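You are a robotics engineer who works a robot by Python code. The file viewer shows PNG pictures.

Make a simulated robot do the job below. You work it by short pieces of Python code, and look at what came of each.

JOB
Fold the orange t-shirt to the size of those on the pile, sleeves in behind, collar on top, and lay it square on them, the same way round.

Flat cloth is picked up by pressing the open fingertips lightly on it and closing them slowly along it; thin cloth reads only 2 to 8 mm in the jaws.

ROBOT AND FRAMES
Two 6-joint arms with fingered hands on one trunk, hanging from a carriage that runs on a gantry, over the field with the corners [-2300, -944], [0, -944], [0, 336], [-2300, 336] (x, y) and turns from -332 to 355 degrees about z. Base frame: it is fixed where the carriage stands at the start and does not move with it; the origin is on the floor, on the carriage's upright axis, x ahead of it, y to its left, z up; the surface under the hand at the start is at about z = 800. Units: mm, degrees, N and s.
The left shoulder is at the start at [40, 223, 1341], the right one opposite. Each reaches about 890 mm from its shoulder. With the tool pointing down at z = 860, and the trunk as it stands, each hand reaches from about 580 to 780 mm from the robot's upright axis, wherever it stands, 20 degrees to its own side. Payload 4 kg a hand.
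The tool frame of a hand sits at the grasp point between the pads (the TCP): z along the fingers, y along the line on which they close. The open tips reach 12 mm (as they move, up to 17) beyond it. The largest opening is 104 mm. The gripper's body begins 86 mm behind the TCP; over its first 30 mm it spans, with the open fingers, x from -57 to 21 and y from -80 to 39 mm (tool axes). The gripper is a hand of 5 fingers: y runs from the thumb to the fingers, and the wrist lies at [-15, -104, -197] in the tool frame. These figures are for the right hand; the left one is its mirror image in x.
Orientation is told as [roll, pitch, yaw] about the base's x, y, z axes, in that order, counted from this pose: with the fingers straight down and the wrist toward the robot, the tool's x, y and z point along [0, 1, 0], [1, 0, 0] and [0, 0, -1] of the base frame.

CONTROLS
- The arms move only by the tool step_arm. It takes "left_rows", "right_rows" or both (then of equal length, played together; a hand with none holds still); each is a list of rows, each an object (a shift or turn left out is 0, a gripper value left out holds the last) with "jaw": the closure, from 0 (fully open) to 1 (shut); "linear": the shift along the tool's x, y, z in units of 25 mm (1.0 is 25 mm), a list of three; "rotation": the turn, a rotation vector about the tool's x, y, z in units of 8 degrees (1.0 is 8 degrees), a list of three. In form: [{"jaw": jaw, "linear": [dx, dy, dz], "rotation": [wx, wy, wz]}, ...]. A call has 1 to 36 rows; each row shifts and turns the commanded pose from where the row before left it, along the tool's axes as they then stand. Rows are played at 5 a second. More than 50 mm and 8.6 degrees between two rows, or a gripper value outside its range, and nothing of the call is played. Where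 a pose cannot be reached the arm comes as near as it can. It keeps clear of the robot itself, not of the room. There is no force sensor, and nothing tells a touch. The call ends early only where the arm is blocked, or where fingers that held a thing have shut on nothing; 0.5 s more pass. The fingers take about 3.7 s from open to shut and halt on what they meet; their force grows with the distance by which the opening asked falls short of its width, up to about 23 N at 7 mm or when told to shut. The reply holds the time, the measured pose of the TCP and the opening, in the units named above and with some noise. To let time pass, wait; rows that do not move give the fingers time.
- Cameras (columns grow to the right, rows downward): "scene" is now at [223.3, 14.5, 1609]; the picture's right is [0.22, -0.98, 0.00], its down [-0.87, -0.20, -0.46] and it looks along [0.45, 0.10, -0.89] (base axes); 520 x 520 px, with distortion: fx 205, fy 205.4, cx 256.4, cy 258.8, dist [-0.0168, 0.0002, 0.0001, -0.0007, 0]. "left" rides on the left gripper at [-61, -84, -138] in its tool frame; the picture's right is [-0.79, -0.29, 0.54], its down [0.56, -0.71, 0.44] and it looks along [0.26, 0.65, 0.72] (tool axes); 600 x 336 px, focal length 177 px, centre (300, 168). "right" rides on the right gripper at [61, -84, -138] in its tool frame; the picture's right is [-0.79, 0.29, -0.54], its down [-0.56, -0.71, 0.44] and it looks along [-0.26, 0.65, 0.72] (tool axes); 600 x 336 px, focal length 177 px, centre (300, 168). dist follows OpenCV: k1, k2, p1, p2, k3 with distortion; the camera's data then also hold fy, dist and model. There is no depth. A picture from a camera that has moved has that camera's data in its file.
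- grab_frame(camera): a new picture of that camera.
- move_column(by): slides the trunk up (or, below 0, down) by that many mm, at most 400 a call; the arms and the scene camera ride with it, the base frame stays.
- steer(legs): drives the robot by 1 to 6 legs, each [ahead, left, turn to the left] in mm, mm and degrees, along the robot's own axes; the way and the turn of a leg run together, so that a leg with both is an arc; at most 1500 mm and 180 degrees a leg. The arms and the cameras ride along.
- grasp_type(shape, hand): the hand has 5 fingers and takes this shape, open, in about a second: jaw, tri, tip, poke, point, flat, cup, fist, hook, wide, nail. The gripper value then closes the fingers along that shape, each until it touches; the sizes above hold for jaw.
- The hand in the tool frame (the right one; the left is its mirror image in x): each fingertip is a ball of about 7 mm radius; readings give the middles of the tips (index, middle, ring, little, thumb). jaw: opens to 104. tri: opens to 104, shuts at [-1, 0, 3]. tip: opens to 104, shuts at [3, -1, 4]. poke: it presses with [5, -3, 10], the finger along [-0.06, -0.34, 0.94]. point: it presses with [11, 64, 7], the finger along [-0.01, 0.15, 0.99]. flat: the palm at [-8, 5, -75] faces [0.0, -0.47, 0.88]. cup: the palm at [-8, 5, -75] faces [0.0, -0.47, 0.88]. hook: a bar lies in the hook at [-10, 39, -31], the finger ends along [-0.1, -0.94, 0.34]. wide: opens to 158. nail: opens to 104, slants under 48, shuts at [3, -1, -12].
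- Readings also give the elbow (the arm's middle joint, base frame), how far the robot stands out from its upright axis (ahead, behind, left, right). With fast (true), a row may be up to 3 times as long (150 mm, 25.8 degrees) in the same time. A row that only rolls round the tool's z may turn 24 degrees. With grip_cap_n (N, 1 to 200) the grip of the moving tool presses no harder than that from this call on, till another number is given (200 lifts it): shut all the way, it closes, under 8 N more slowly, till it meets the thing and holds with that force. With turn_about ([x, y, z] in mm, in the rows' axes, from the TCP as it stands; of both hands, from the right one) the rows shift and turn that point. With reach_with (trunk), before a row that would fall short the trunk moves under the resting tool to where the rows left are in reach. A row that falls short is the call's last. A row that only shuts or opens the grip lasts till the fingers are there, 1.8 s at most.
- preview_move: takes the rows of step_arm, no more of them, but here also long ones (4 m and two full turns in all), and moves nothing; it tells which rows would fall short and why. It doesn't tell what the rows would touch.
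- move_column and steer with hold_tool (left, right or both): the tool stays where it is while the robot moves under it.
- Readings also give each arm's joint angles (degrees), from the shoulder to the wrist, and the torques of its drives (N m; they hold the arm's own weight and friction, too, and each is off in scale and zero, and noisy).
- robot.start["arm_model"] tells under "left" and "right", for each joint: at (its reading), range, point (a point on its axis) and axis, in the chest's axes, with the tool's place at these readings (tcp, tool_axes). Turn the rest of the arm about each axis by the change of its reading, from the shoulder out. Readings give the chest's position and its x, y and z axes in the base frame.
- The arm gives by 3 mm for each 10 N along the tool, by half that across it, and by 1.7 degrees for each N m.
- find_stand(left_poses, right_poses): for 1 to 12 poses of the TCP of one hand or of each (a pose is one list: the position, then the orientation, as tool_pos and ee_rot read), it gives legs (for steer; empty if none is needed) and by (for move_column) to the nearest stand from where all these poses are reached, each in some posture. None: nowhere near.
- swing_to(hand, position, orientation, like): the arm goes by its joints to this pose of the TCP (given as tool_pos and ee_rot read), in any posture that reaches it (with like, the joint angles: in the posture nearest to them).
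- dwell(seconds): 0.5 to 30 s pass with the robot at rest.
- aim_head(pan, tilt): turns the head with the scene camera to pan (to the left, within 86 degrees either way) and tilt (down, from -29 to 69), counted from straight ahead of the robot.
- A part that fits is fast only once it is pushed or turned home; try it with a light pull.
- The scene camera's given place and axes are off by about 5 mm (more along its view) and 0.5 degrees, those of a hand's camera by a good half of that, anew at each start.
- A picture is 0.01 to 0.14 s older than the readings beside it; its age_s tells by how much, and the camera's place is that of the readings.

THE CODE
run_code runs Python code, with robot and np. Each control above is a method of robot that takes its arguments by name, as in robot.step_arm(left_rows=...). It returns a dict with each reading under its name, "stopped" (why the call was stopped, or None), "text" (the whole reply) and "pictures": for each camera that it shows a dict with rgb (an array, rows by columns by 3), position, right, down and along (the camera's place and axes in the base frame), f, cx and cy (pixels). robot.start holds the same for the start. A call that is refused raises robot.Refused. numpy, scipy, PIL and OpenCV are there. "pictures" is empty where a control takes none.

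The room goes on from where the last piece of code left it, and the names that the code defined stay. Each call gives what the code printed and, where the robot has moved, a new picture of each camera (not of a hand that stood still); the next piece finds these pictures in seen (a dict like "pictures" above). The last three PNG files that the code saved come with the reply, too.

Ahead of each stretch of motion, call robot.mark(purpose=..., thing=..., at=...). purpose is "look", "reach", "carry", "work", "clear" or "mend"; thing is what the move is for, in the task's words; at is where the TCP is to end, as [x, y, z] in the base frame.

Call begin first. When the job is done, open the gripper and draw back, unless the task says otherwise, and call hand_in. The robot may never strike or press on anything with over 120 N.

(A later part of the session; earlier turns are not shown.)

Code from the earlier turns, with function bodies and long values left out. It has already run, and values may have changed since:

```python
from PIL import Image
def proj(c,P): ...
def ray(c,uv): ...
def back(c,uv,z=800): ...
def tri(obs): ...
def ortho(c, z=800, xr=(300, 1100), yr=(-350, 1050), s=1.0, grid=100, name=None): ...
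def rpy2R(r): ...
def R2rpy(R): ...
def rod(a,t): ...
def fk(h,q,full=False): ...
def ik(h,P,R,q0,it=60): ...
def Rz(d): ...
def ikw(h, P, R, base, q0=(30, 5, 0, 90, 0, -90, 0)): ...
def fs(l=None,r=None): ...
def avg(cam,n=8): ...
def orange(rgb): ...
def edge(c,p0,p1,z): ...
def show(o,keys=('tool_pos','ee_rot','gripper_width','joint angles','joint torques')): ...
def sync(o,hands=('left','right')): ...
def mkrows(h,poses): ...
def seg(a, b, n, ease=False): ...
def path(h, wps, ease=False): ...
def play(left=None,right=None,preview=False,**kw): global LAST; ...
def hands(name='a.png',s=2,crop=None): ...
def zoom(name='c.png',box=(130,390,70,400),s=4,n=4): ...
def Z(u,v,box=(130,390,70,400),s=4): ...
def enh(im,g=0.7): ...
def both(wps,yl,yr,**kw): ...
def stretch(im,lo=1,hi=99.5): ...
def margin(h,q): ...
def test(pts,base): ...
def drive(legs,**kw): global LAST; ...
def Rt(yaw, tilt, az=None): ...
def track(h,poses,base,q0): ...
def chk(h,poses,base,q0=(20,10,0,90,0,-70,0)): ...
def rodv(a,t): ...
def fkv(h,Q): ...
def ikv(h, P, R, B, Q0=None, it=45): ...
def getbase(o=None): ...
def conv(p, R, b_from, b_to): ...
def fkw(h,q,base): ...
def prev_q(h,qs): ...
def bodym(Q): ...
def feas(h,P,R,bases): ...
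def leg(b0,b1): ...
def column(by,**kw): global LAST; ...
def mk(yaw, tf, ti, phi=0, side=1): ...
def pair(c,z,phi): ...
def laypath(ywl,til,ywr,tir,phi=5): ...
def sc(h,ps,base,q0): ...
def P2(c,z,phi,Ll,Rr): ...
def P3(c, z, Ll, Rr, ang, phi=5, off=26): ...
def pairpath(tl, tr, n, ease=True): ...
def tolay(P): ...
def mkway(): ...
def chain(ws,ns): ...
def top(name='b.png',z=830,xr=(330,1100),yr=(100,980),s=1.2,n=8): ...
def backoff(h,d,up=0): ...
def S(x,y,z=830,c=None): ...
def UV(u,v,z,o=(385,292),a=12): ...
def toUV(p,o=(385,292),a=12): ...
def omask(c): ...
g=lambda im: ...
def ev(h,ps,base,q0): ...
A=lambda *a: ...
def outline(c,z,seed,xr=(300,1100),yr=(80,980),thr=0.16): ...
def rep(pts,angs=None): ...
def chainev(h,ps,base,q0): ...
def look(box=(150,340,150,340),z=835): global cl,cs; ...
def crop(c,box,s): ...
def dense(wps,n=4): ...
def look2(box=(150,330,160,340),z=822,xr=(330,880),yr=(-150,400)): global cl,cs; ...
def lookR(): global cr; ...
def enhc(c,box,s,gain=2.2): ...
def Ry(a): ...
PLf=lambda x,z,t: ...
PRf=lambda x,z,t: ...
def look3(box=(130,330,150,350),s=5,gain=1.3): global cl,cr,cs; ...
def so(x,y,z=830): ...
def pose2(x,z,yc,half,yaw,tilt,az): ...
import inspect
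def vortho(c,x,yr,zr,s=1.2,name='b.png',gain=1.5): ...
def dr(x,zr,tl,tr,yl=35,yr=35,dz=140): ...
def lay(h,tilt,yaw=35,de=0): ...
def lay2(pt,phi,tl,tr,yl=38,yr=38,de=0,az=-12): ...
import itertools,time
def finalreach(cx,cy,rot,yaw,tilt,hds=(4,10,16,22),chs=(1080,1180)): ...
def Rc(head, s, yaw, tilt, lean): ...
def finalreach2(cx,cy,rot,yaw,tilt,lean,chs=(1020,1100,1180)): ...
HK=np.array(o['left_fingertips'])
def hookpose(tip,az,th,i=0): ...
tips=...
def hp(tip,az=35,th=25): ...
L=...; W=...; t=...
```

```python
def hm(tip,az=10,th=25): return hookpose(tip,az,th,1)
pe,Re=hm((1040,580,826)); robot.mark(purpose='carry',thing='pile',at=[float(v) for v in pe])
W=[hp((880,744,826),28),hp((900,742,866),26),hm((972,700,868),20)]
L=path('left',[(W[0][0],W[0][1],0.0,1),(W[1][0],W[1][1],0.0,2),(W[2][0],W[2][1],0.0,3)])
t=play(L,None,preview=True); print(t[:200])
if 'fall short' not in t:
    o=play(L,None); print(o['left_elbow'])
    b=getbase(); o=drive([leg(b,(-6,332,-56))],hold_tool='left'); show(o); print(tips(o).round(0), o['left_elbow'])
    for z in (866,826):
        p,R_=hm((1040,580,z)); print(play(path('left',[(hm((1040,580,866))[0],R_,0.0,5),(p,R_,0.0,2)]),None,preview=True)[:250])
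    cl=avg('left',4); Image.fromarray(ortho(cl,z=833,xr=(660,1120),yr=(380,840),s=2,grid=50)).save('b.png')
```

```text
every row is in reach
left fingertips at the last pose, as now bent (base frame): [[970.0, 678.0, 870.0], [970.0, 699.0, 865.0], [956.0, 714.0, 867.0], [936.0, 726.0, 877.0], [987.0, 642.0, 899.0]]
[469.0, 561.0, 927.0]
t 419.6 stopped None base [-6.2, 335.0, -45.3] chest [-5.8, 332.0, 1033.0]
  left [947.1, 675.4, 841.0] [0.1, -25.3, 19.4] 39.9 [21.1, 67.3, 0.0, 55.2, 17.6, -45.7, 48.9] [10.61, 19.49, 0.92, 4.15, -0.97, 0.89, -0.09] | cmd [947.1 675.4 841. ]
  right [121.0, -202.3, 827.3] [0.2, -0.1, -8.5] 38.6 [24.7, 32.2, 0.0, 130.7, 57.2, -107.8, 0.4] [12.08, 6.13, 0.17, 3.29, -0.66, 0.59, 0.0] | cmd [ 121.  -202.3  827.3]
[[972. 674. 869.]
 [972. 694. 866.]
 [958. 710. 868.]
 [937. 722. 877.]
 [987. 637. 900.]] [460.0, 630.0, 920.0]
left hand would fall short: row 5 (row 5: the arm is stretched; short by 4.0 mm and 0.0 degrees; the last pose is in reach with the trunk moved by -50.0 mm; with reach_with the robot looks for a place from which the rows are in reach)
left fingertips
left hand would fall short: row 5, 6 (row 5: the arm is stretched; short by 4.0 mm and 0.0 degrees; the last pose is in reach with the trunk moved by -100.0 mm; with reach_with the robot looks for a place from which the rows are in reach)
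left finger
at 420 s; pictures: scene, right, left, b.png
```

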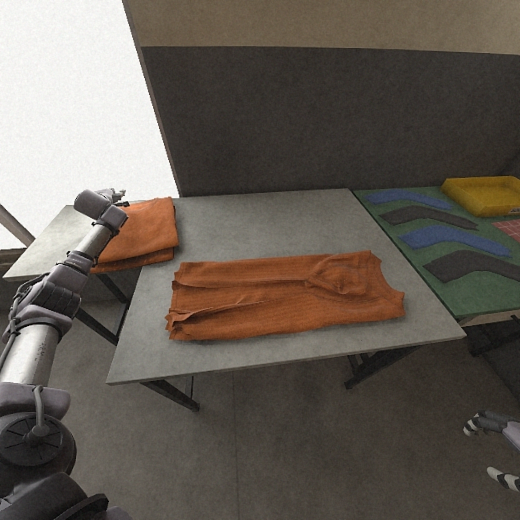

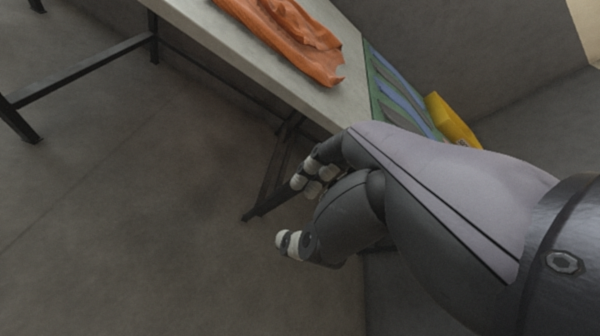

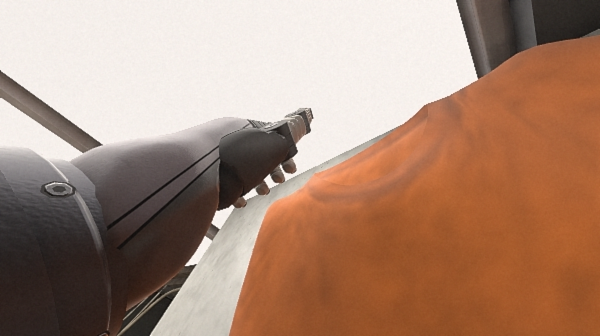

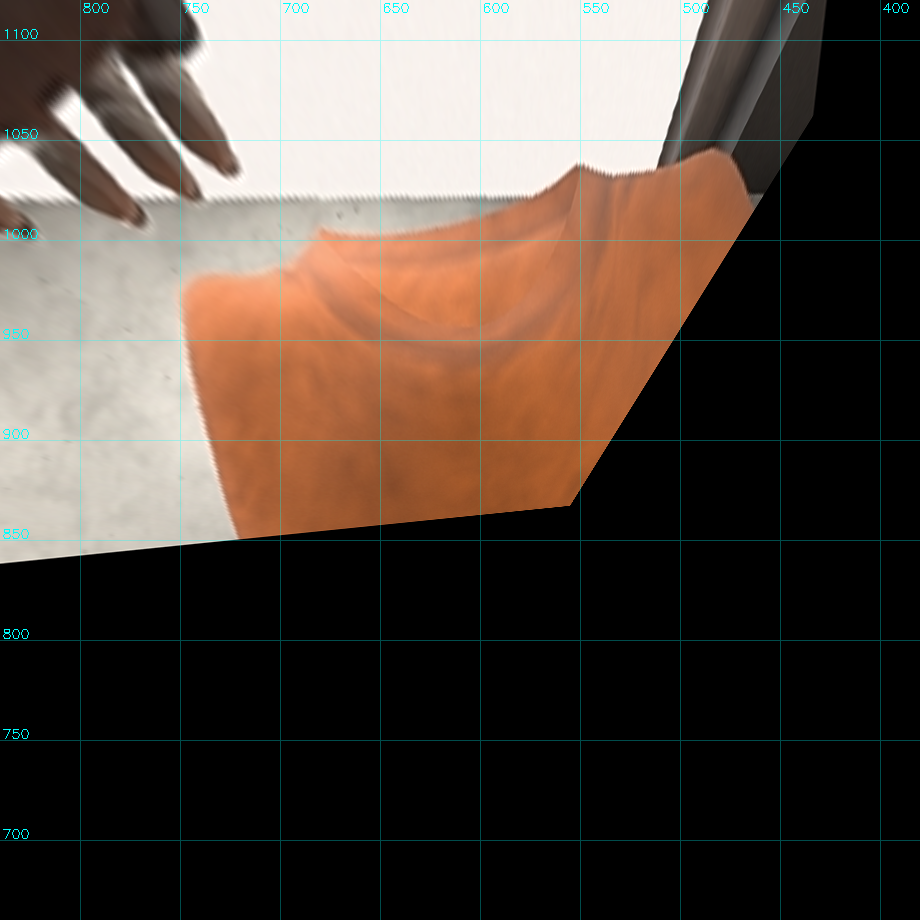

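```python
for xc in (1036,1033,1030):
    p,R_=hm((xc,592,860),12)
    L=path('left',[(p,R_,0.0,5)])
    t=play(L,None,preview=True); print(xc,t[:100])
    if 'fall short' not in t:
        o=play(L,None); print(tips(o).round(0))
        o=column(float(823-tips(o)[1,2])); show(o); print(tips(o).round(0),o['left_elbow'])
        cl=avg('left',4); Image.fromarray(enhc(cl,(0,336,0,600),2,1.0)).save('a.png'); break
```

```text
1036 every row is in reach
left fingertips at the last pose, as now bent (base frame): [[1032.0, 571.0, 8
[[1031.  568.  863.]
 [1033.  588.  859.]
 [1022.  605.  862.]
 [1002.  621.  870.]
 [1041.  529.  893.]]
t 422.4 stopped None base [-6.2, 335.0, -45.3] chest [-3.3, 332.6, 997.3]
  left [1013.0, 574.7, 810.6] [0.6, -26.5, 11.4] 39.9 [74.0, 47.8, 0.0, 7.7, -9.2, -25.4, 23.0] [7.77, 0.36, 0.72, -0.29, 0.66, -2.05, 0.05] | cmd [1013.   574.7  810.6]
  right [124.0, -201.3, 791.3] [0.2, -0.3, -8.5] 38.6 [24.6, 32.1, 0.0, 130.8, 57.1, -107.7, 0.4] [11.15, 6.11, 0.23, 3.12, -0.65, 0.79, -0.01] | cmd [ 124.  -201.3  791.3]
[[1037.  570.  839.]
 [1040.  590.  839.]
 [1030.  607.  840.]
 [1008.  622.  847.]
 [1046.  530.  869.]] [524.0, 476.0, 963.0]
at 422 s; pictures: scene, right, left, a.png
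```

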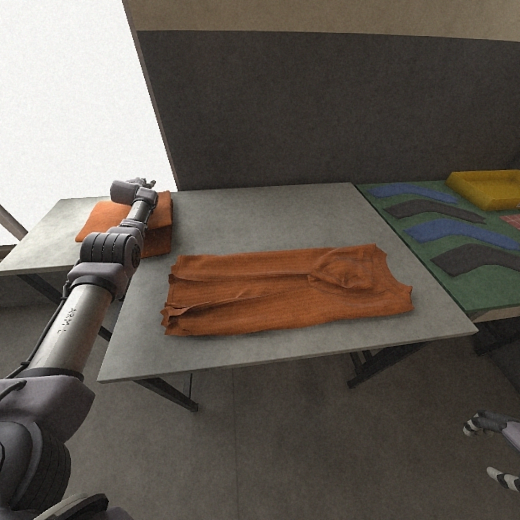

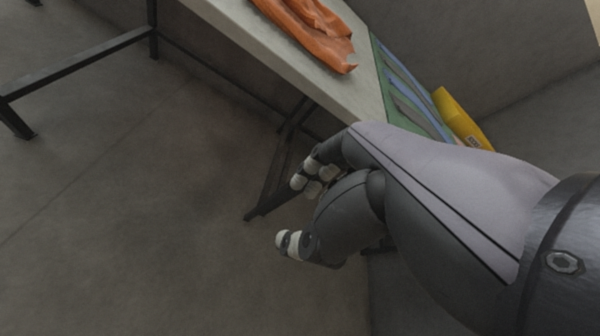

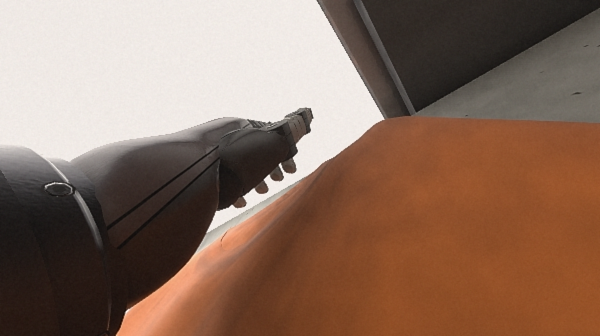

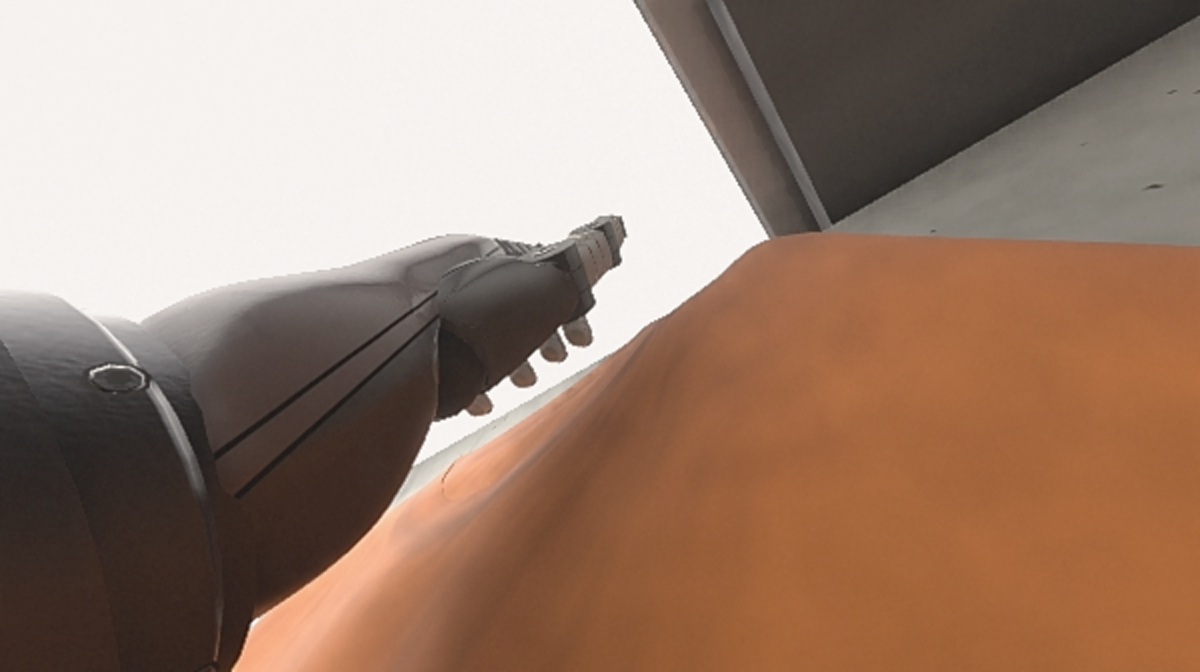

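```python
robot.mark(purpose='mend',thing='pile',at=[1025,575,795])
o=column(32); show(o); print(tips(o).round(0))
for xc,th in ((1052,33),(1049,33),(1046,33),(1043,33)):
    p,R_=hm((xc,590,856),12,th)
    L=path('left',[(p,R_,0.0,3)])
    t=play(L,None,preview=True); print(xc,t[:300])
    if 'fall short' not in t: break
```

```text
t 423.5 stopped None base [-6.2, 335.0, -45.3] chest [-6.0, 332.1, 1029.3]
  left [1006.1, 573.6, 829.8] [0.1, -24.9, 11.7] 39.9 [73.9, 47.8, 0.0, 7.1, -7.8, -25.9, 22.4] [16.73, 4.86, 0.51, 8.45, -0.79, 1.18, -0.09] | cmd [1006.1  573.6  829.8]
  right [120.5, -202.5, 823.3] [0.2, -0.1, -8.5] 38.6 [24.6, 32.2, 0.0, 130.7, 57.2, -107.7, 0.3] [12.06, 7.07, 0.14, 3.48, -0.47, 0.62, 0.06] | cmd [ 120.5 -202.5  823.3]
[[1031.  569.  858.]
 [1031.  590.  854.]
 [1021.  606.  856.]
 [1002.  621.  865.]
 [1041.  530.  888.]]
1052 left hand would fall short: row 2, 3 (row 2: the arm is stretched; short by 9.0 mm and 3.0 degrees; the last pose is in reach with the trunk moved by -100.0 mm; with reach_with the robot looks for a place from which the rows are in reach)
left fingertips at the last pose, as now bent (base frame): [
1049 left hand would fall short: row 2, 3 (row 2: the arm is stretched; short by 7.0 mm and 3.0 degrees; the last pose is in reach with the trunk moved by -50.0 mm; with reach_with the robot looks for a place from which the rows are in reach)
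left fingertips at the last pose, as now bent (base frame): [[
1046 left hand would fall short: row 3 (row 3: the arm is stretched; short by 6.0 mm and 3.0 degrees; the last pose is in reach with the trunk moved by -50.0 mm; with reach_with the robot looks for a place from which the rows are in reach)
left fingertips at the last pose, as now bent (base frame): [[104
1043 every row is in reach
left fingertips at the last pose, as now bent (base frame): [[1039.0, 568.0, 859.0], [1041.0, 588.0, 854.0], [1030.0, 605.0, 856.0], [1010.0, 621.0, 863.0], [1046.0, 529.0, 888.0]]
at 424 s; pictures: scene, right, left
```

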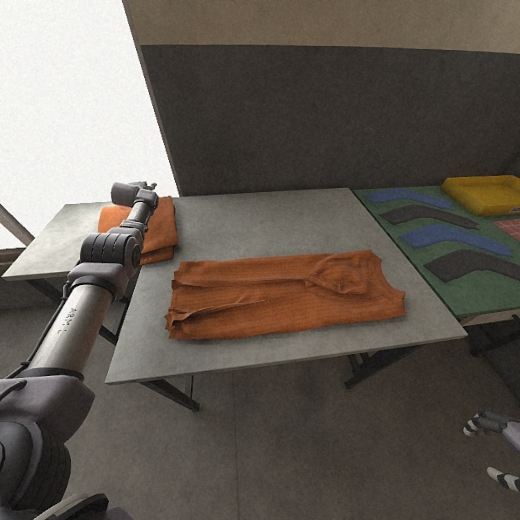

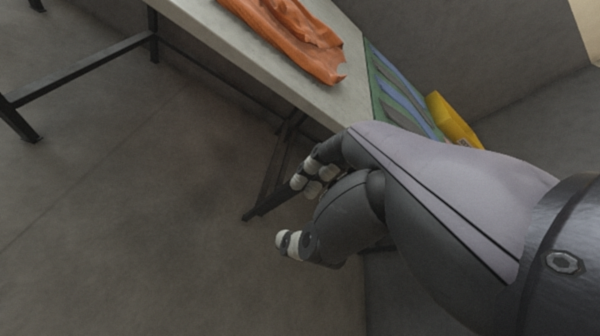

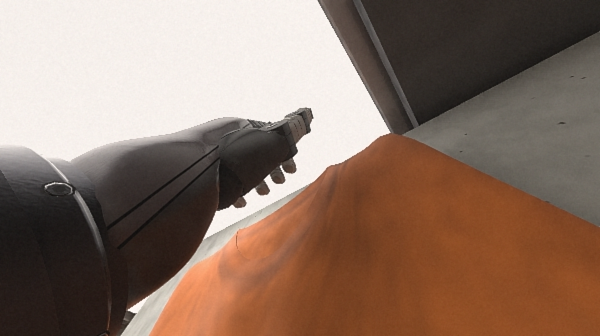

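```python
o=column(-100,hold_tool='left'); show(o); print(tips(o).round(0),o['left_elbow'])
for xc,th in ((1060,30),(1057,30),(1054,31),(1051,32)):
    p,R_=hm((xc,590,856),12,th); p2,_=hm((xc,590,834),12,th)
    L=path('left',[(p,R_,0.0,3),(p2,R_,0.0,2)])
    t=play(L,None,preview=True); print(xc,t[:100])
    if 'fall short' not in t:
        o=play(L,None); show(o); print(tips(o).round(0),o['left_elbow']); break
```

```text
t 424.8 stopped None base [-6.2, 335.0, -45.3] chest [-5.7, 331.9, 993.3]
  left [1007.5, 573.3, 830.4] [0.1, -24.9, 11.7] 39.9 [82.9, 48.0, 0.0, 1.1, -13.1, -26.0, 20.7] [15.98, 1.62, 0.64, 8.29, -0.74, 1.37, -0.02] | cmd [1007.5  573.3  830.4]
  right [121.0, -202.6, 788.2] [0.1, -0.1, -8.5] 38.6 [24.7, 32.2, 0.0, 130.8, 57.2, -107.8, 0.4] [11.27, 6.13, 0.2, 3.06, -0.63, 0.78, 0.0] | cmd [ 121.  -202.6  788.2]
[[1032.  569.  859.]
 [1033.  589.  854.]
 [1023.  606.  857.]
 [1004.  621.  866.]
 [1042.  530.  889.]] [526.0, 475.0, 995.0]
1060 left hand would fall short: row 1, 2, 3 (row 1: the arm is stretched; short by 6.0 mm and 1.0 degree
1057 left hand would fall short: row 1, 2, 3 (row 1: the arm is stretched; short by 5.0 mm and 1.0 degree
1054 left hand would fall short: row 2, 3 (row 2: the arm is stretched; short by 6.0 mm and 2.0 degrees; 
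1051 left hand would fall short: row 2, 3 (row 2: the arm is stretched; short by 4.0 mm and 1.0 degrees;
at 425 s; pictures: scene, right
```

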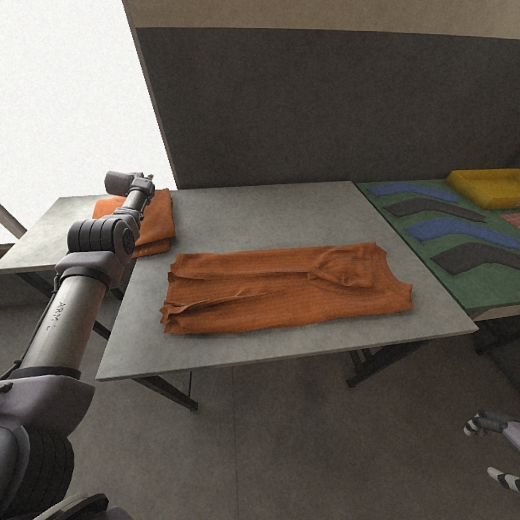

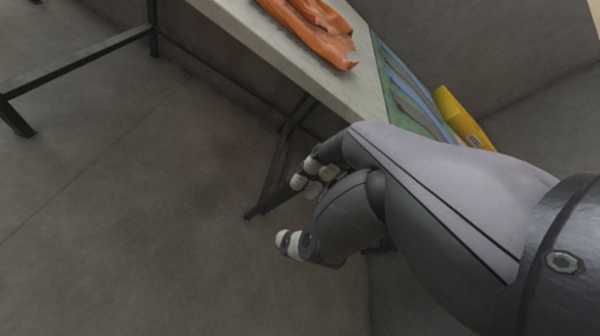

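```python
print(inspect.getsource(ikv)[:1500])
am=robot.start['arm_model']['left']; print(am)
qL=[40,55,0,35,10,-35,35]
for hd in (-45,-52,-58):
  for ch in (993,940):
    out=[]
    for th in (28,34,40):
        best=None
        for xc in range(1040,1090,4):
            m=ev('left',[hm((xc,590,826),12,th)],(-2,332,hd,ch),qL)[0][0]
            if m>0: best=xc
        out.append(best)
    print(hd,ch,out)
```

```text
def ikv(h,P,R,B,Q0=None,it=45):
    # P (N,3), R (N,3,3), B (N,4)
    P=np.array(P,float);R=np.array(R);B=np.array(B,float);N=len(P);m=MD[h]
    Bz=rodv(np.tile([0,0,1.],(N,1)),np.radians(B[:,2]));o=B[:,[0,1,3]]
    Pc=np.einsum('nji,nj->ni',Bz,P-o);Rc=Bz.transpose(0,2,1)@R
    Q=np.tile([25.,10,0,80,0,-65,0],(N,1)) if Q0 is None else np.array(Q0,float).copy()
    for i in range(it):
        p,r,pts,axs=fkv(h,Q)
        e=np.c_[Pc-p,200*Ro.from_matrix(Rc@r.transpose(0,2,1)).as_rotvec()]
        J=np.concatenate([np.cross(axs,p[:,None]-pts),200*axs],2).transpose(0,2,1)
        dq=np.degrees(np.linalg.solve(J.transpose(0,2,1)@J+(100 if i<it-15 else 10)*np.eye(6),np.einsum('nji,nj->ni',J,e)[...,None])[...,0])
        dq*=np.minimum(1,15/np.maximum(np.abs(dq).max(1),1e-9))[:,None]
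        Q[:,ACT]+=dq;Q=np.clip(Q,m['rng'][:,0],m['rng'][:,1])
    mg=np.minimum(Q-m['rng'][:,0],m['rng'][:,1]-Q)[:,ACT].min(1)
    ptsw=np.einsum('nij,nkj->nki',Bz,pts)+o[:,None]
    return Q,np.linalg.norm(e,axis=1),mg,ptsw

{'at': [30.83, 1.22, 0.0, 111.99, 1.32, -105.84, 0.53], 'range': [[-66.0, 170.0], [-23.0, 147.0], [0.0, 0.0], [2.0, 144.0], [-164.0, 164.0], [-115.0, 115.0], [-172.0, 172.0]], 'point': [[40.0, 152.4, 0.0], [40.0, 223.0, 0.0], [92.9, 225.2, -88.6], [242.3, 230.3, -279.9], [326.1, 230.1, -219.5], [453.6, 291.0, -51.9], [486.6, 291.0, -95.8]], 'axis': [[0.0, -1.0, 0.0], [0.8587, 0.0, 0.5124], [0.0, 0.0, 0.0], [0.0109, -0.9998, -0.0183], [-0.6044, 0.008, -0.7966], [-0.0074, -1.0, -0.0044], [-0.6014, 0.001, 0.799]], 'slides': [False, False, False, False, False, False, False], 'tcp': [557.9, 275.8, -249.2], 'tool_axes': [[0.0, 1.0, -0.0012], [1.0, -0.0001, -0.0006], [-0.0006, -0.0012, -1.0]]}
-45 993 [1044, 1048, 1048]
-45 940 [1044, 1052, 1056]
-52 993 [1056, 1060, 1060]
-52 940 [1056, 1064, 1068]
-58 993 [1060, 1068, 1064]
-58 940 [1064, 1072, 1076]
at 425 s; pictures: none, as the robot has not moved
```

```python
p,R_=hm((985,750,862),21,30)
L=path('left',[(p,R_,0.0,5)])
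t=play(L,None,preview=True); print(t[:200])
if 'fall short' not in t:
    o=play(L,None); b=getbase(); o=drive([leg(b,(-2,332,-54.5))]); show(o); print(tips(o).round(0),o['left_elbow'])
    for xc,th in ((1060,30),(1057,30),(1054,31),(1051,32)):
        p,R_=hm((xc,590,858),12,th); p2,_=hm((xc,590,833),12,th)
        L=path('left',[(p,R_,0.0,2),(p2,R_,0.0,2)])
        t=play(L,None,preview=True); print(xc,t[:100])
        if 'fall short' not in t:
            o=play(L,None); show(o); print(tips(o).round(0),o['left_elbow']); break
```

```text
left hand would fall short: row 1, 2, 3, 4 (row 1: joint 3 at its end (1 is at the shoulder); short by 22.0 mm and 1.0 degrees; another posture of the arm reaches the last pose; with reach_with the ro
at 425 s; pictures: scene
```

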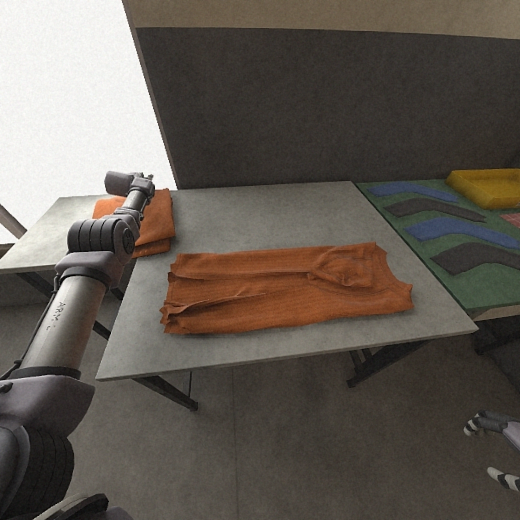

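```python
o=column(30); b=getbase()
p,R_=hm((985,750,890),21,30)
m,Q,pts=ev('left',[(p,R_)],b,[35,60,0,45,15,-40,45]); print(m,Q.round(0),pts[0,2].round(0))
# check the joint-space way
q0=np.array(o['left_joint angles']); Qs=np.array([q0+(Q[0]-q0)*s for s in np.linspace(0,1,8)])
pp,rr,_,_=fkv('left',Qs); Bz=Rz(b[2]); print(((pp+rr@HK[1])@Bz.T+A(b[0],b[1],b[3])).round(0))
```

```text
[41.9] [[ 30.  68.   0.  44.  16. -38.  42.]] [471. 619. 926.]
[[1036.  591.  885.]
 [1029.  635.  869.]
 [1020.  674.  862.]
 [1011.  706.  862.]
 [1003.  731.  867.]
 [ 996.  747.  874.]
 [ 990.  753.  883.]
 [ 985.  750.  890.]]
at 426 s; pictures: scene, right, left
```

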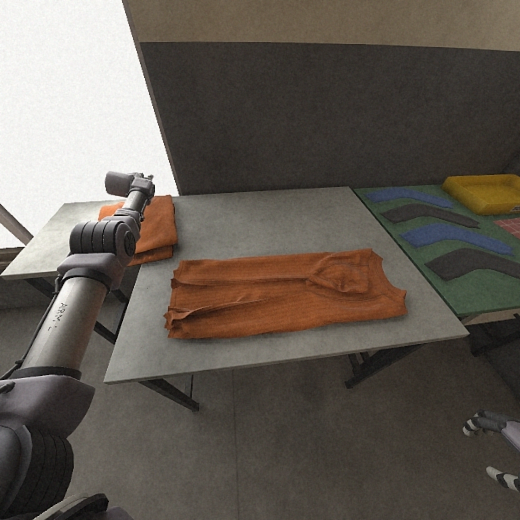

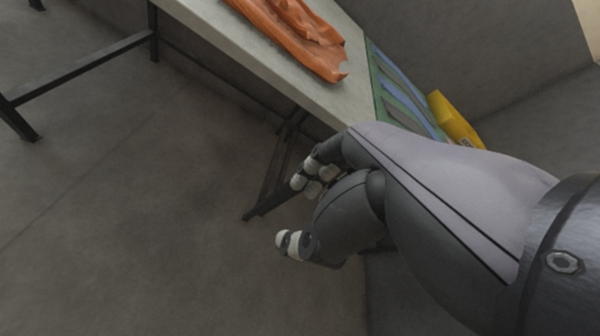

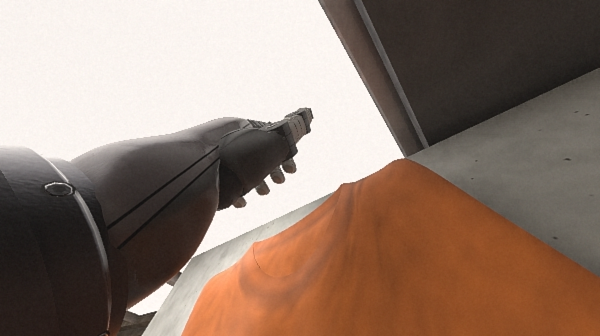

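```python
o=robot.swing_to(hand='left',position=[float(v) for v in p],orientation=[float(v) for v in R2rpy(R_)],like=[float(v) for v in Q[0]]); LAST=o; sync(o); show(o)
b=getbase(); o=drive([leg(b,(-2,332,-54.5))]); o=column(-30); show(o); print(tips(o).round(0),o['left_elbow'])
for xc,th in ((1058,30),(1055,31),(1052,32)):
    p,R_=hm((xc,590,858),12,th); p2,_=hm((xc,590,833),12,th)
    L=path('left',[(p,R_,0.0,2),(p2,R_,0.0,2)])
    t=play(L,None,preview=True); print(xc,t[:100])
    if 'fall short' not in t:
        o=play(L,None); show(o); print(tips(o).round(0),o['left_elbow']); break
```

```text
t 428.2 stopped None base [-6.2, 335.0, -45.3] chest [-5.7, 331.8, 1023.0]
  left [961.5, 729.9, 862.1] [0.0, -30.2, 21.2] 39.9 [29.4, 67.9, 0.0, 44.3, 15.5, -37.7, 42.6] [10.19, 19.07, 0.78, 5.05, -0.94, 1.09, -0.12] | cmd [961.5 729.9 862.1]
  right [121.2, -202.4, 817.7] [0.2, -0.1, -8.5] 38.6 [24.7, 32.1, 0.0, 130.8, 57.2, -107.9, 0.4] [11.95, 6.06, 0.18, 3.29, -0.6, 0.61, 0.02] | cmd [ 121.2 -202.4  817.7]
t 430.7 stopped None base [1.8, 334.0, -54.8] chest [-1.5, 332.5, 993.1]
  left [1018.3, 565.3, 832.8] [0.0, -30.2, 11.7] 39.9 [29.6, 67.9, 0.0, 44.2, 15.5, -37.7, 42.4] [9.69, 19.13, 0.53, 5.11, -1.05, 1.25, -0.07] | cmd [1018.3  565.3  832.8]
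  right [35.4, -215.5, 788.3] [0.1, -0.2, -18.0] 38.6 [24.8, 32.1, 0.0, 130.8, 57.2, -107.9, 0.4] [11.22, 6.15, 0.16, 3.02, -0.65, 0.77, 0.0] | cmd [  35.4 -215.5  788.3]
[[1041.  560.  863.]
 [1041.  581.  859.]
 [1031.  597.  861.]
 [1011.  612.  869.]
 [1048.  521.  894.]] [516.0, 538.0, 896.0]
1058 every row is in reach
left fingertips at the last pose, as now bent (base frame): [[1053.0, 569.0, 8
t 431.9 stopped None base [1.8, 334.0, -54.8] chest [-0.5, 332.9, 993.2]
  left [1034.1, 574.3, 809.4] [0.2, -30.6, 11.8] 39.9 [47.5, 62.0, 0.0, 26.3, 8.0, -28.6, 31.1] [8.4, 10.21, 0.38, 3.98, -0.21, -0.01, -0.05] | cmd [1031.7  573.8  804.9]
  right [36.7, -214.9, 787.7] [0.2, -0.2, -18.0] 38.6 [24.8, 32.0, 0.0, 130.7, 57.1, -107.9, 0.3] [11.5, 6.03, 0.14, 3.28, -0.59, 0.61, 0.04] | cmd [  35.4 -215.5  788.3]
[[1056.  569.  840.]
 [1057.  590.  836.]
 [1048.  607.  840.]
 [1027.  621.  846.]
 [1063.  530.  870.]] [532.0, 489.0, 906.0]
at 432 s; pictures: scene, right, left
```

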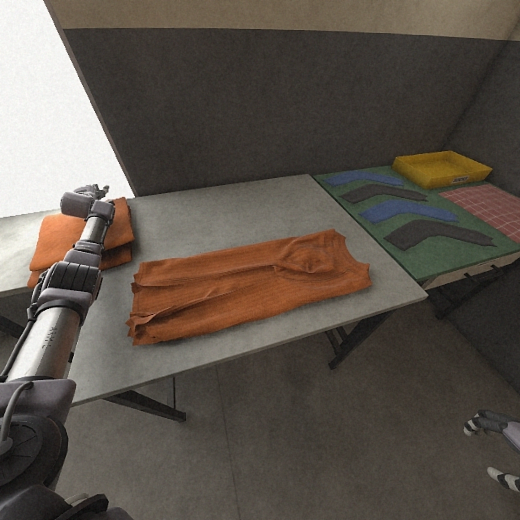

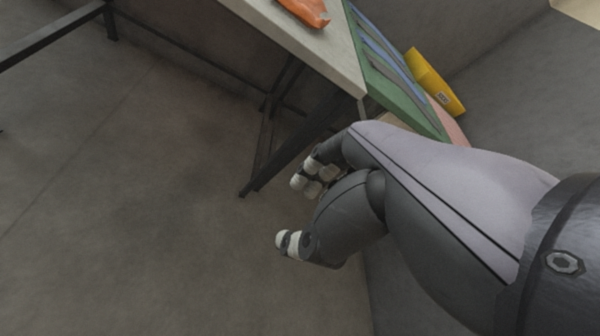

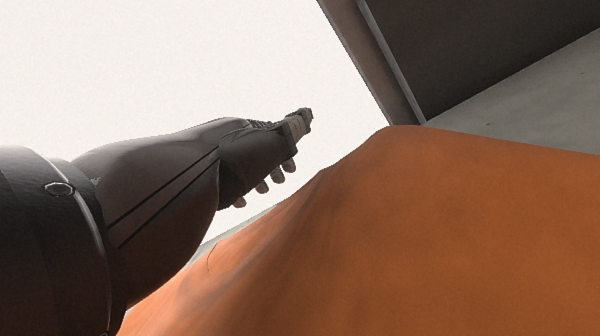

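```python
cl=avg('left',6); cs=avg('scene',10); print(cl['position'],cs['position'])
Image.fromarray(enhc(cl,(80,300,160,460),5,1.1)).save('a.png')
Image.fromarray(enhc(cs,(170,300,20,160),9,1.0)).save('c.png')
for z in (835,826,818):
    print(z,'cl: right peak',back(cl,(325,168),z),'left peak',back(cl,(213,244),z),'corner',back(cl,(386,126),z))
```

```text
[907.7 484.8 884.7] [ 169.1  178.6 1280.5]
835 cl: right peak [1024.   529.4  835. ] left peak [998.  654.2 835. ] corner [1035.1  480.2  835. ]
826 cl: right peak [1045.   537.5  826. ] left peak [1014.4  684.9  826. ] corner [1058.2  479.4  826. ]
818 cl: right peak [1063.7  544.7  818. ] left peak [1028.9  712.1  818. ] corner [1078.7  478.7  818. ]
at 432 s; pictures: a.png, c.png
```

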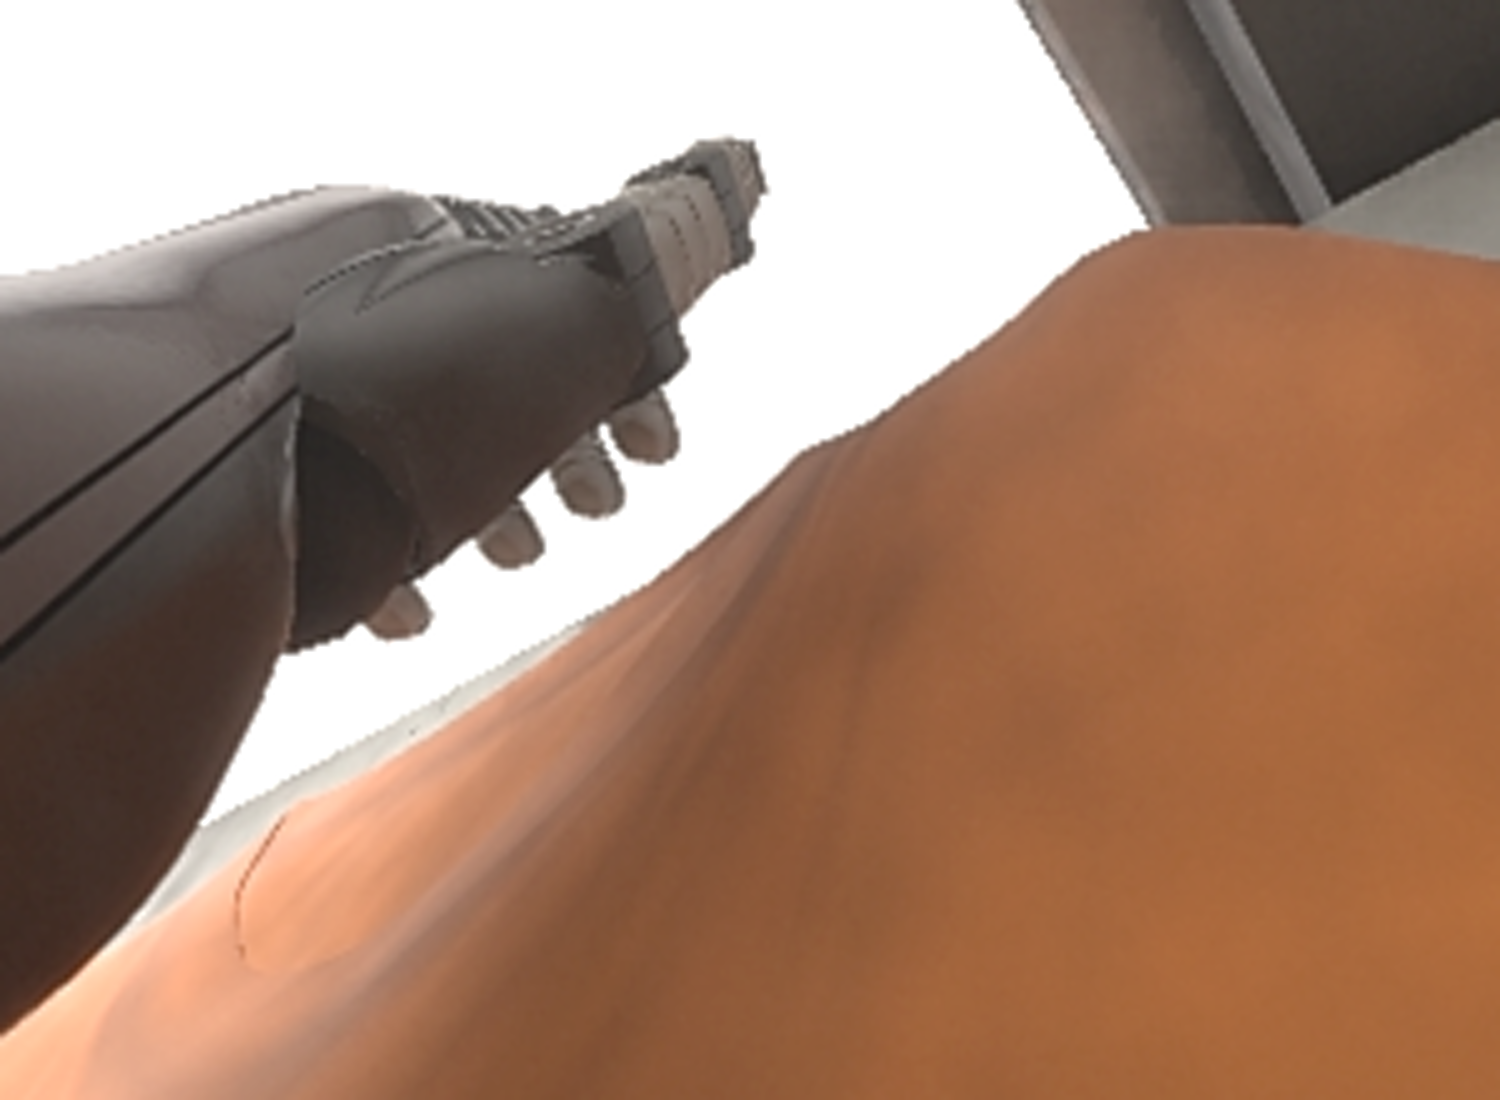

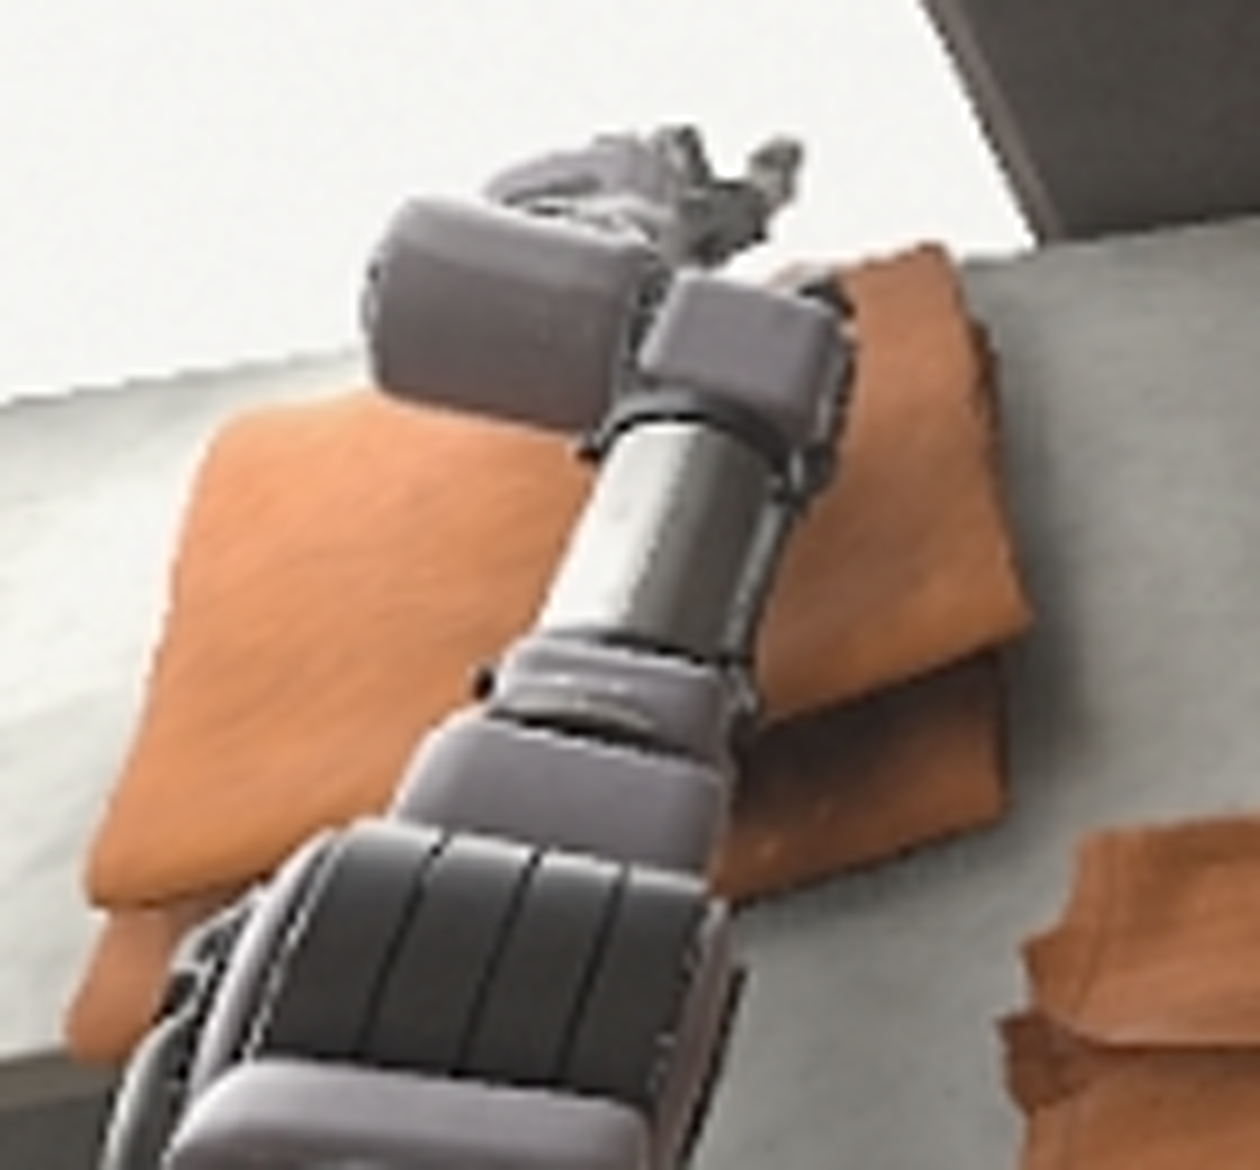

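```python
for n,uv in dict(topNR=(20+1030/9,170+620/9),lowNR=(20+1005/9,170+810/9),topFR=(20+935/9,170+245/9),topFL=(20+215/9,170+420/9),topNL=(20+88/9,170+895/9),lowNL=(20+70/9,170+1045/9)).items():
    print(n,back(cs,uv,835),back(cs,uv,812))
ortho(cs,z=835,xr=(560,1120),yr=(340,880),s=2,grid=50,name='c.png')
print(np.array(o['left_fingertips'])-HK)
b=getbase(); q=np.array([o['left_joint angles']]); pp,rr,pts,axs=fkv('left',q); Bz=Rz(b[2])
print((pts[0]@Bz.T+A(b[0],b[1],b[3])).round(0)); print((axs[0]@Bz.T).round(2))
```

```text
topNR [750.3 414.7 835. ] [780.3 426.9 812. ]
lowNR [654.9 413.9 835. ] [680. 426. 812.]
topFR [1030.7  480.6  835. ] [1075.2  496.1  812. ]
topFL [978.7 750.  835. ] [1020.5  779.5  812. ]
topNL [701.5 692.9 835. ] [729.  719.4 812. ]
lowNL [636.1 673.6 835. ] [660.3 699.1 812. ]
[[-1.1 -1.1  0.8]
 [ 0.3 -3.9  0.1]
 [ 1.1 -0.8 -1. ]
 [-0.4 -2.7 -0.2]
 [-0.1 -1.7 -1.4]]
[[147. 388. 993.]
 [205. 429. 993.]
 [534. 490. 906.]
 [634. 503. 886.]
 [845. 549. 925.]
 [894. 560. 904.]]
[[-0.8 -0.6  0. ]
 [ 0.4 -0.6  0.7]
 [-0.  -0.8 -0.6]
 [-1.   0.  -0. ]
 [-0.  -0.9 -0.5]
 [-0.9 -0.2  0.4]]
at 432 s; pictures: c.png
```

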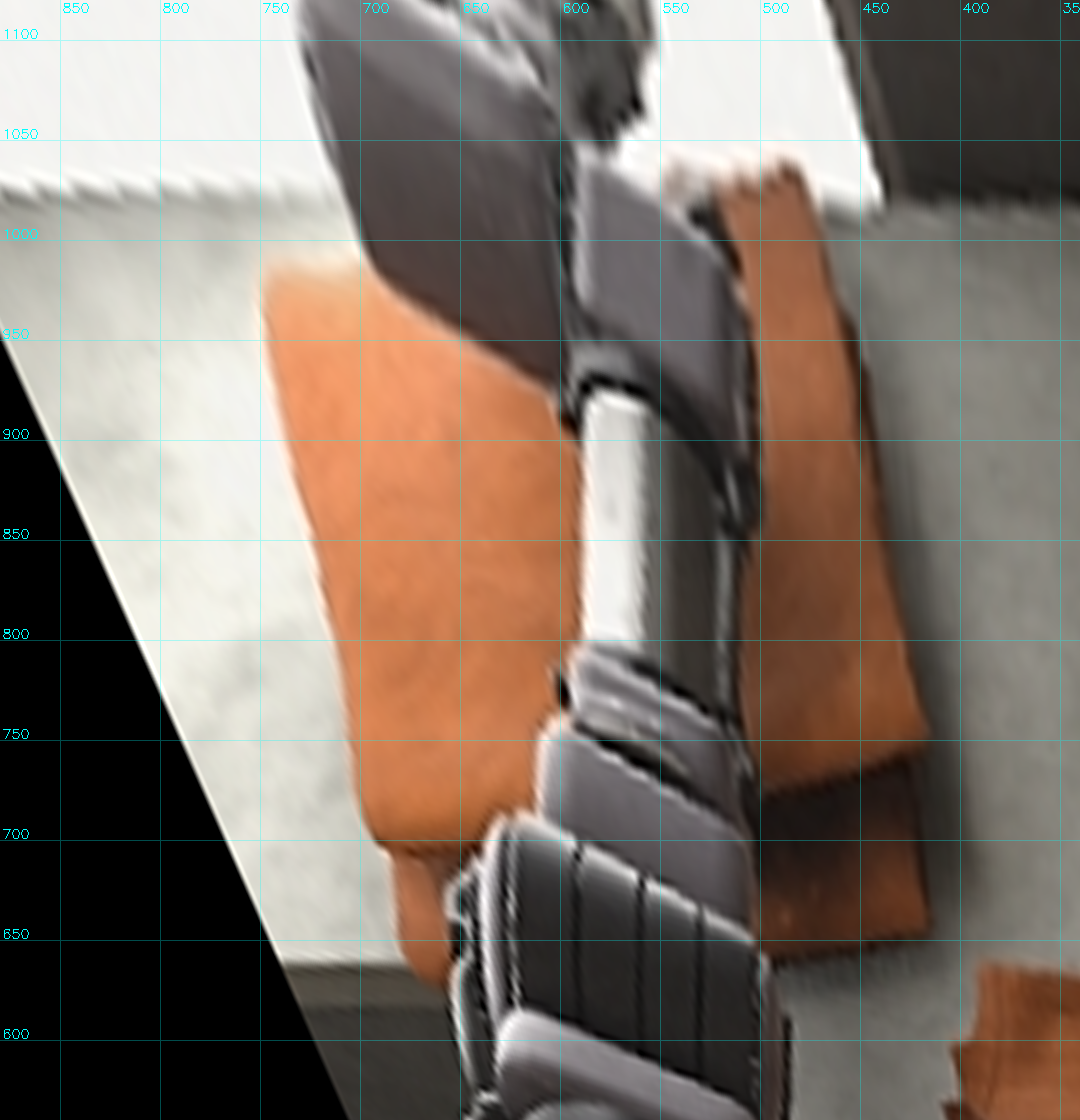

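```python
robot.mark(purpose='clear',thing='pile',at=[700,430,1000])
o=column(170); show(o)
qL=[25,10,0,100,35,-90,-45]; qR=[35,0,0,70,45,-80,-60]
res=[]; t0=time.time()
for yl,yr in ((-65,100),(-75,95)):
  for hd,ch in itertools.product((18,24,30),(1100,1165,1230)):
    for lat in (-15,0,15):
        yb=385-520*np.tan(np.radians(hd))+lat
        base=(-3,round(yb),hd,ch)
        ml=ev('left',[(A(432,388,812),Rt(yl,0))],base,qL)[0][0]; mr=ev('right',[(A(615,385,812),Rt(yr,0))],base,qR)[0][0]
        res.append((round(min(ml,mr),1),yl,yr,base,round(ml),round(mr)))
res.sort(key=lambda r:-r[0])
for r in res[:8]: print(r)
cs=avg('scene',8); ortho(cs,z=835,xr=(560,1120),yr=(340,880),s=2,grid=50,name='c.png')
```

```text
t 434.5 stopped None base [1.8, 334.0, -54.8] chest [-1.8, 332.5, 1163.1]
  left [1031.0, 573.7, 973.0] [0.1, -30.0, 11.9] 39.9 [46.8, 62.0, 0.0, 26.5, 8.5, -28.9, 31.3] [11.69, 15.4, 0.56, 7.29, -0.85, 1.15, -0.13] | cmd [1031.   573.7  973. ]
  right [35.0, -215.3, 957.3] [0.2, -0.1, -18.0] 38.6 [24.7, 32.1, 0.0, 130.7, 57.1, -107.8, 0.4] [12.03, 7.06, 0.24, 3.58, -0.47, 0.6, 0.08] | cmd [  35.  -215.3  957.3]
(np.float64(0.7), -75, 95, (-3, 85, 30, 1230), 1, 11)
(np.float64(-1.7), -75, 95, (-3, 100, 30, 1230), -2, 12)
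(np.float64(-2.0), -75, 95, (-3, 216, 18, 1230), -2, 7)
(np.float64(-3.3), -75, 95, (-3, 138, 24, 1230), -3, 9)
(np.float64(-3.5), -65, 100, (-3, 100, 30, 1230), -4, 13)
(np.float64(-3.6), -65, 100, (-3, 85, 30, 1230), -1, -4)
(np.float64(-3.7), -75, 95, (-3, 70, 30, 1230), 3, -4)
(np.float64(-5.0), -65, 100, (-3, 138, 24, 1230), -5, 10)
at 435 s; pictures: scene, right, left, c.png
```

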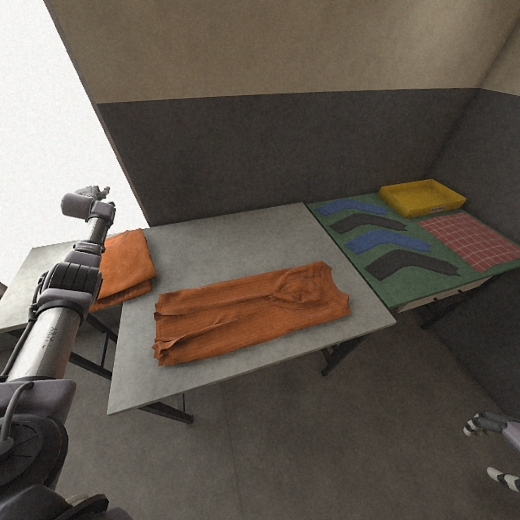

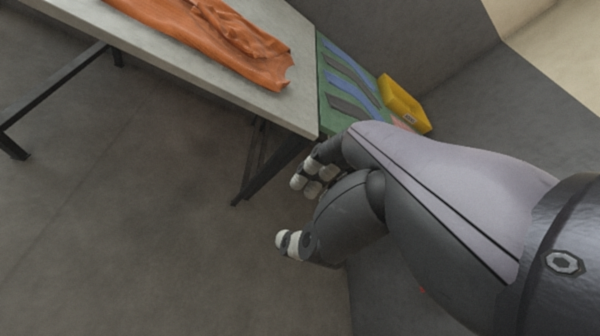

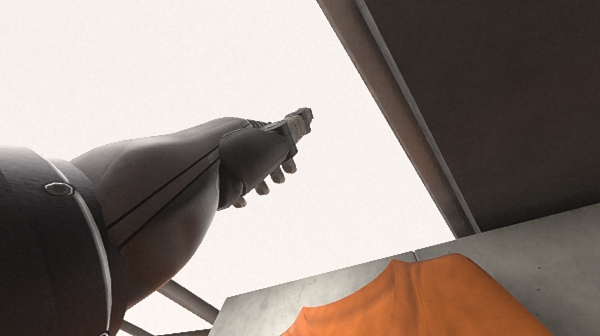

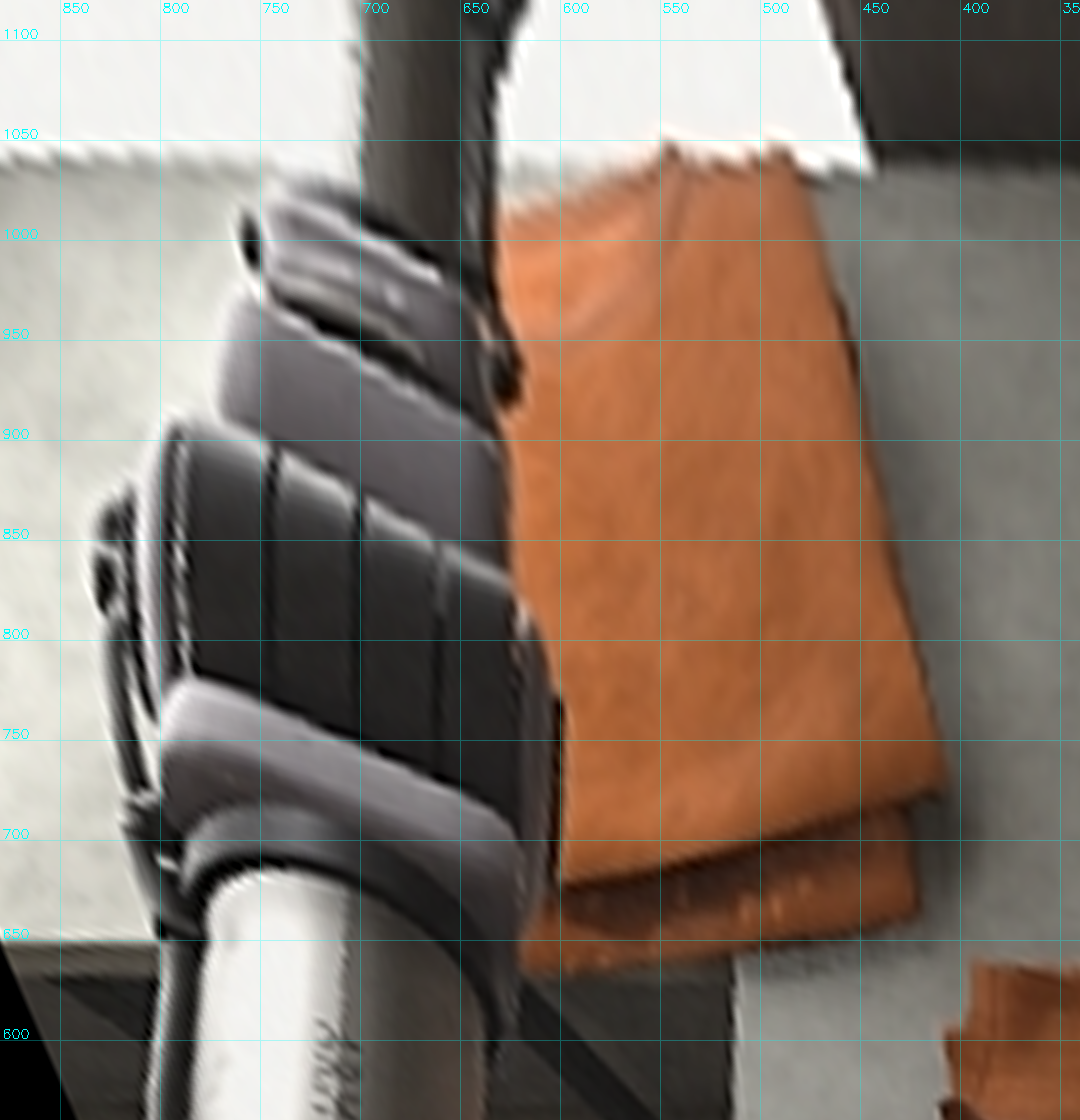

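```python
res=[]; t0=time.time()
combos=list(itertools.product((20,26,32,38),(1230,1280,1330),(-40,-20,0,20)))
for yl,tl,yr in ((-65,8,100),(-80,8,95),(-50,0,110)):
    B=[(-3,round(385-520*np.tan(np.radians(hd))+lat),hd,ch) for hd,ch,lat in combos]
    out=[]
    for h,p,R_,q in (('left',A(432,388,812),Rt(yl,tl),qL),('right',A(615,385,812),Rt(yr,0),qR)):
        Q,e,mg,pts=ikv(h,[p]*len(B),[R_]*len(B),B,Q0=[q]*len(B),it=70); out.append(np.where(e<1,np.minimum(mg,bodym(Q)),-e))
    m=np.minimum(*out)
    for i in np.argsort(-m)[:4]: print(yl,tl,yr,B[i],out[0][i].round(),out[1][i].round())
```

```text
-65 8 100 (-3, 80, 32, 1230) 2.0 14.0
-65 8 100 (-3, 131, 26, 1230) -1.0 11.0
-65 8 100 (-3, 176, 20, 1230) -3.0 9.0
-65 8 100 (-3, 156, 20, 1230) 1.0 -3.0
-80 8 95 (-3, 80, 32, 1230) 4.0 13.0
-80 8 95 (-3, 111, 26, 1230) 2.0 9.0
-80 8 95 (-3, 131, 26, 1230) 2.0 10.0
-80 8 95 (-3, 156, 20, 1230) 1.0 7.0
-50 0 110 (-3, 131, 26, 1230) -9.0 -12.0
-50 0 110 (-3, 176, 20, 1230) -11.0 -12.0
-50 0 110 (-3, 151, 26, 1230) -15.0 13.0
-50 0 110 (-3, 80, 32, 1230) -5.0 -16.0
at 435 s; pictures: none, as the robot has not moved
```

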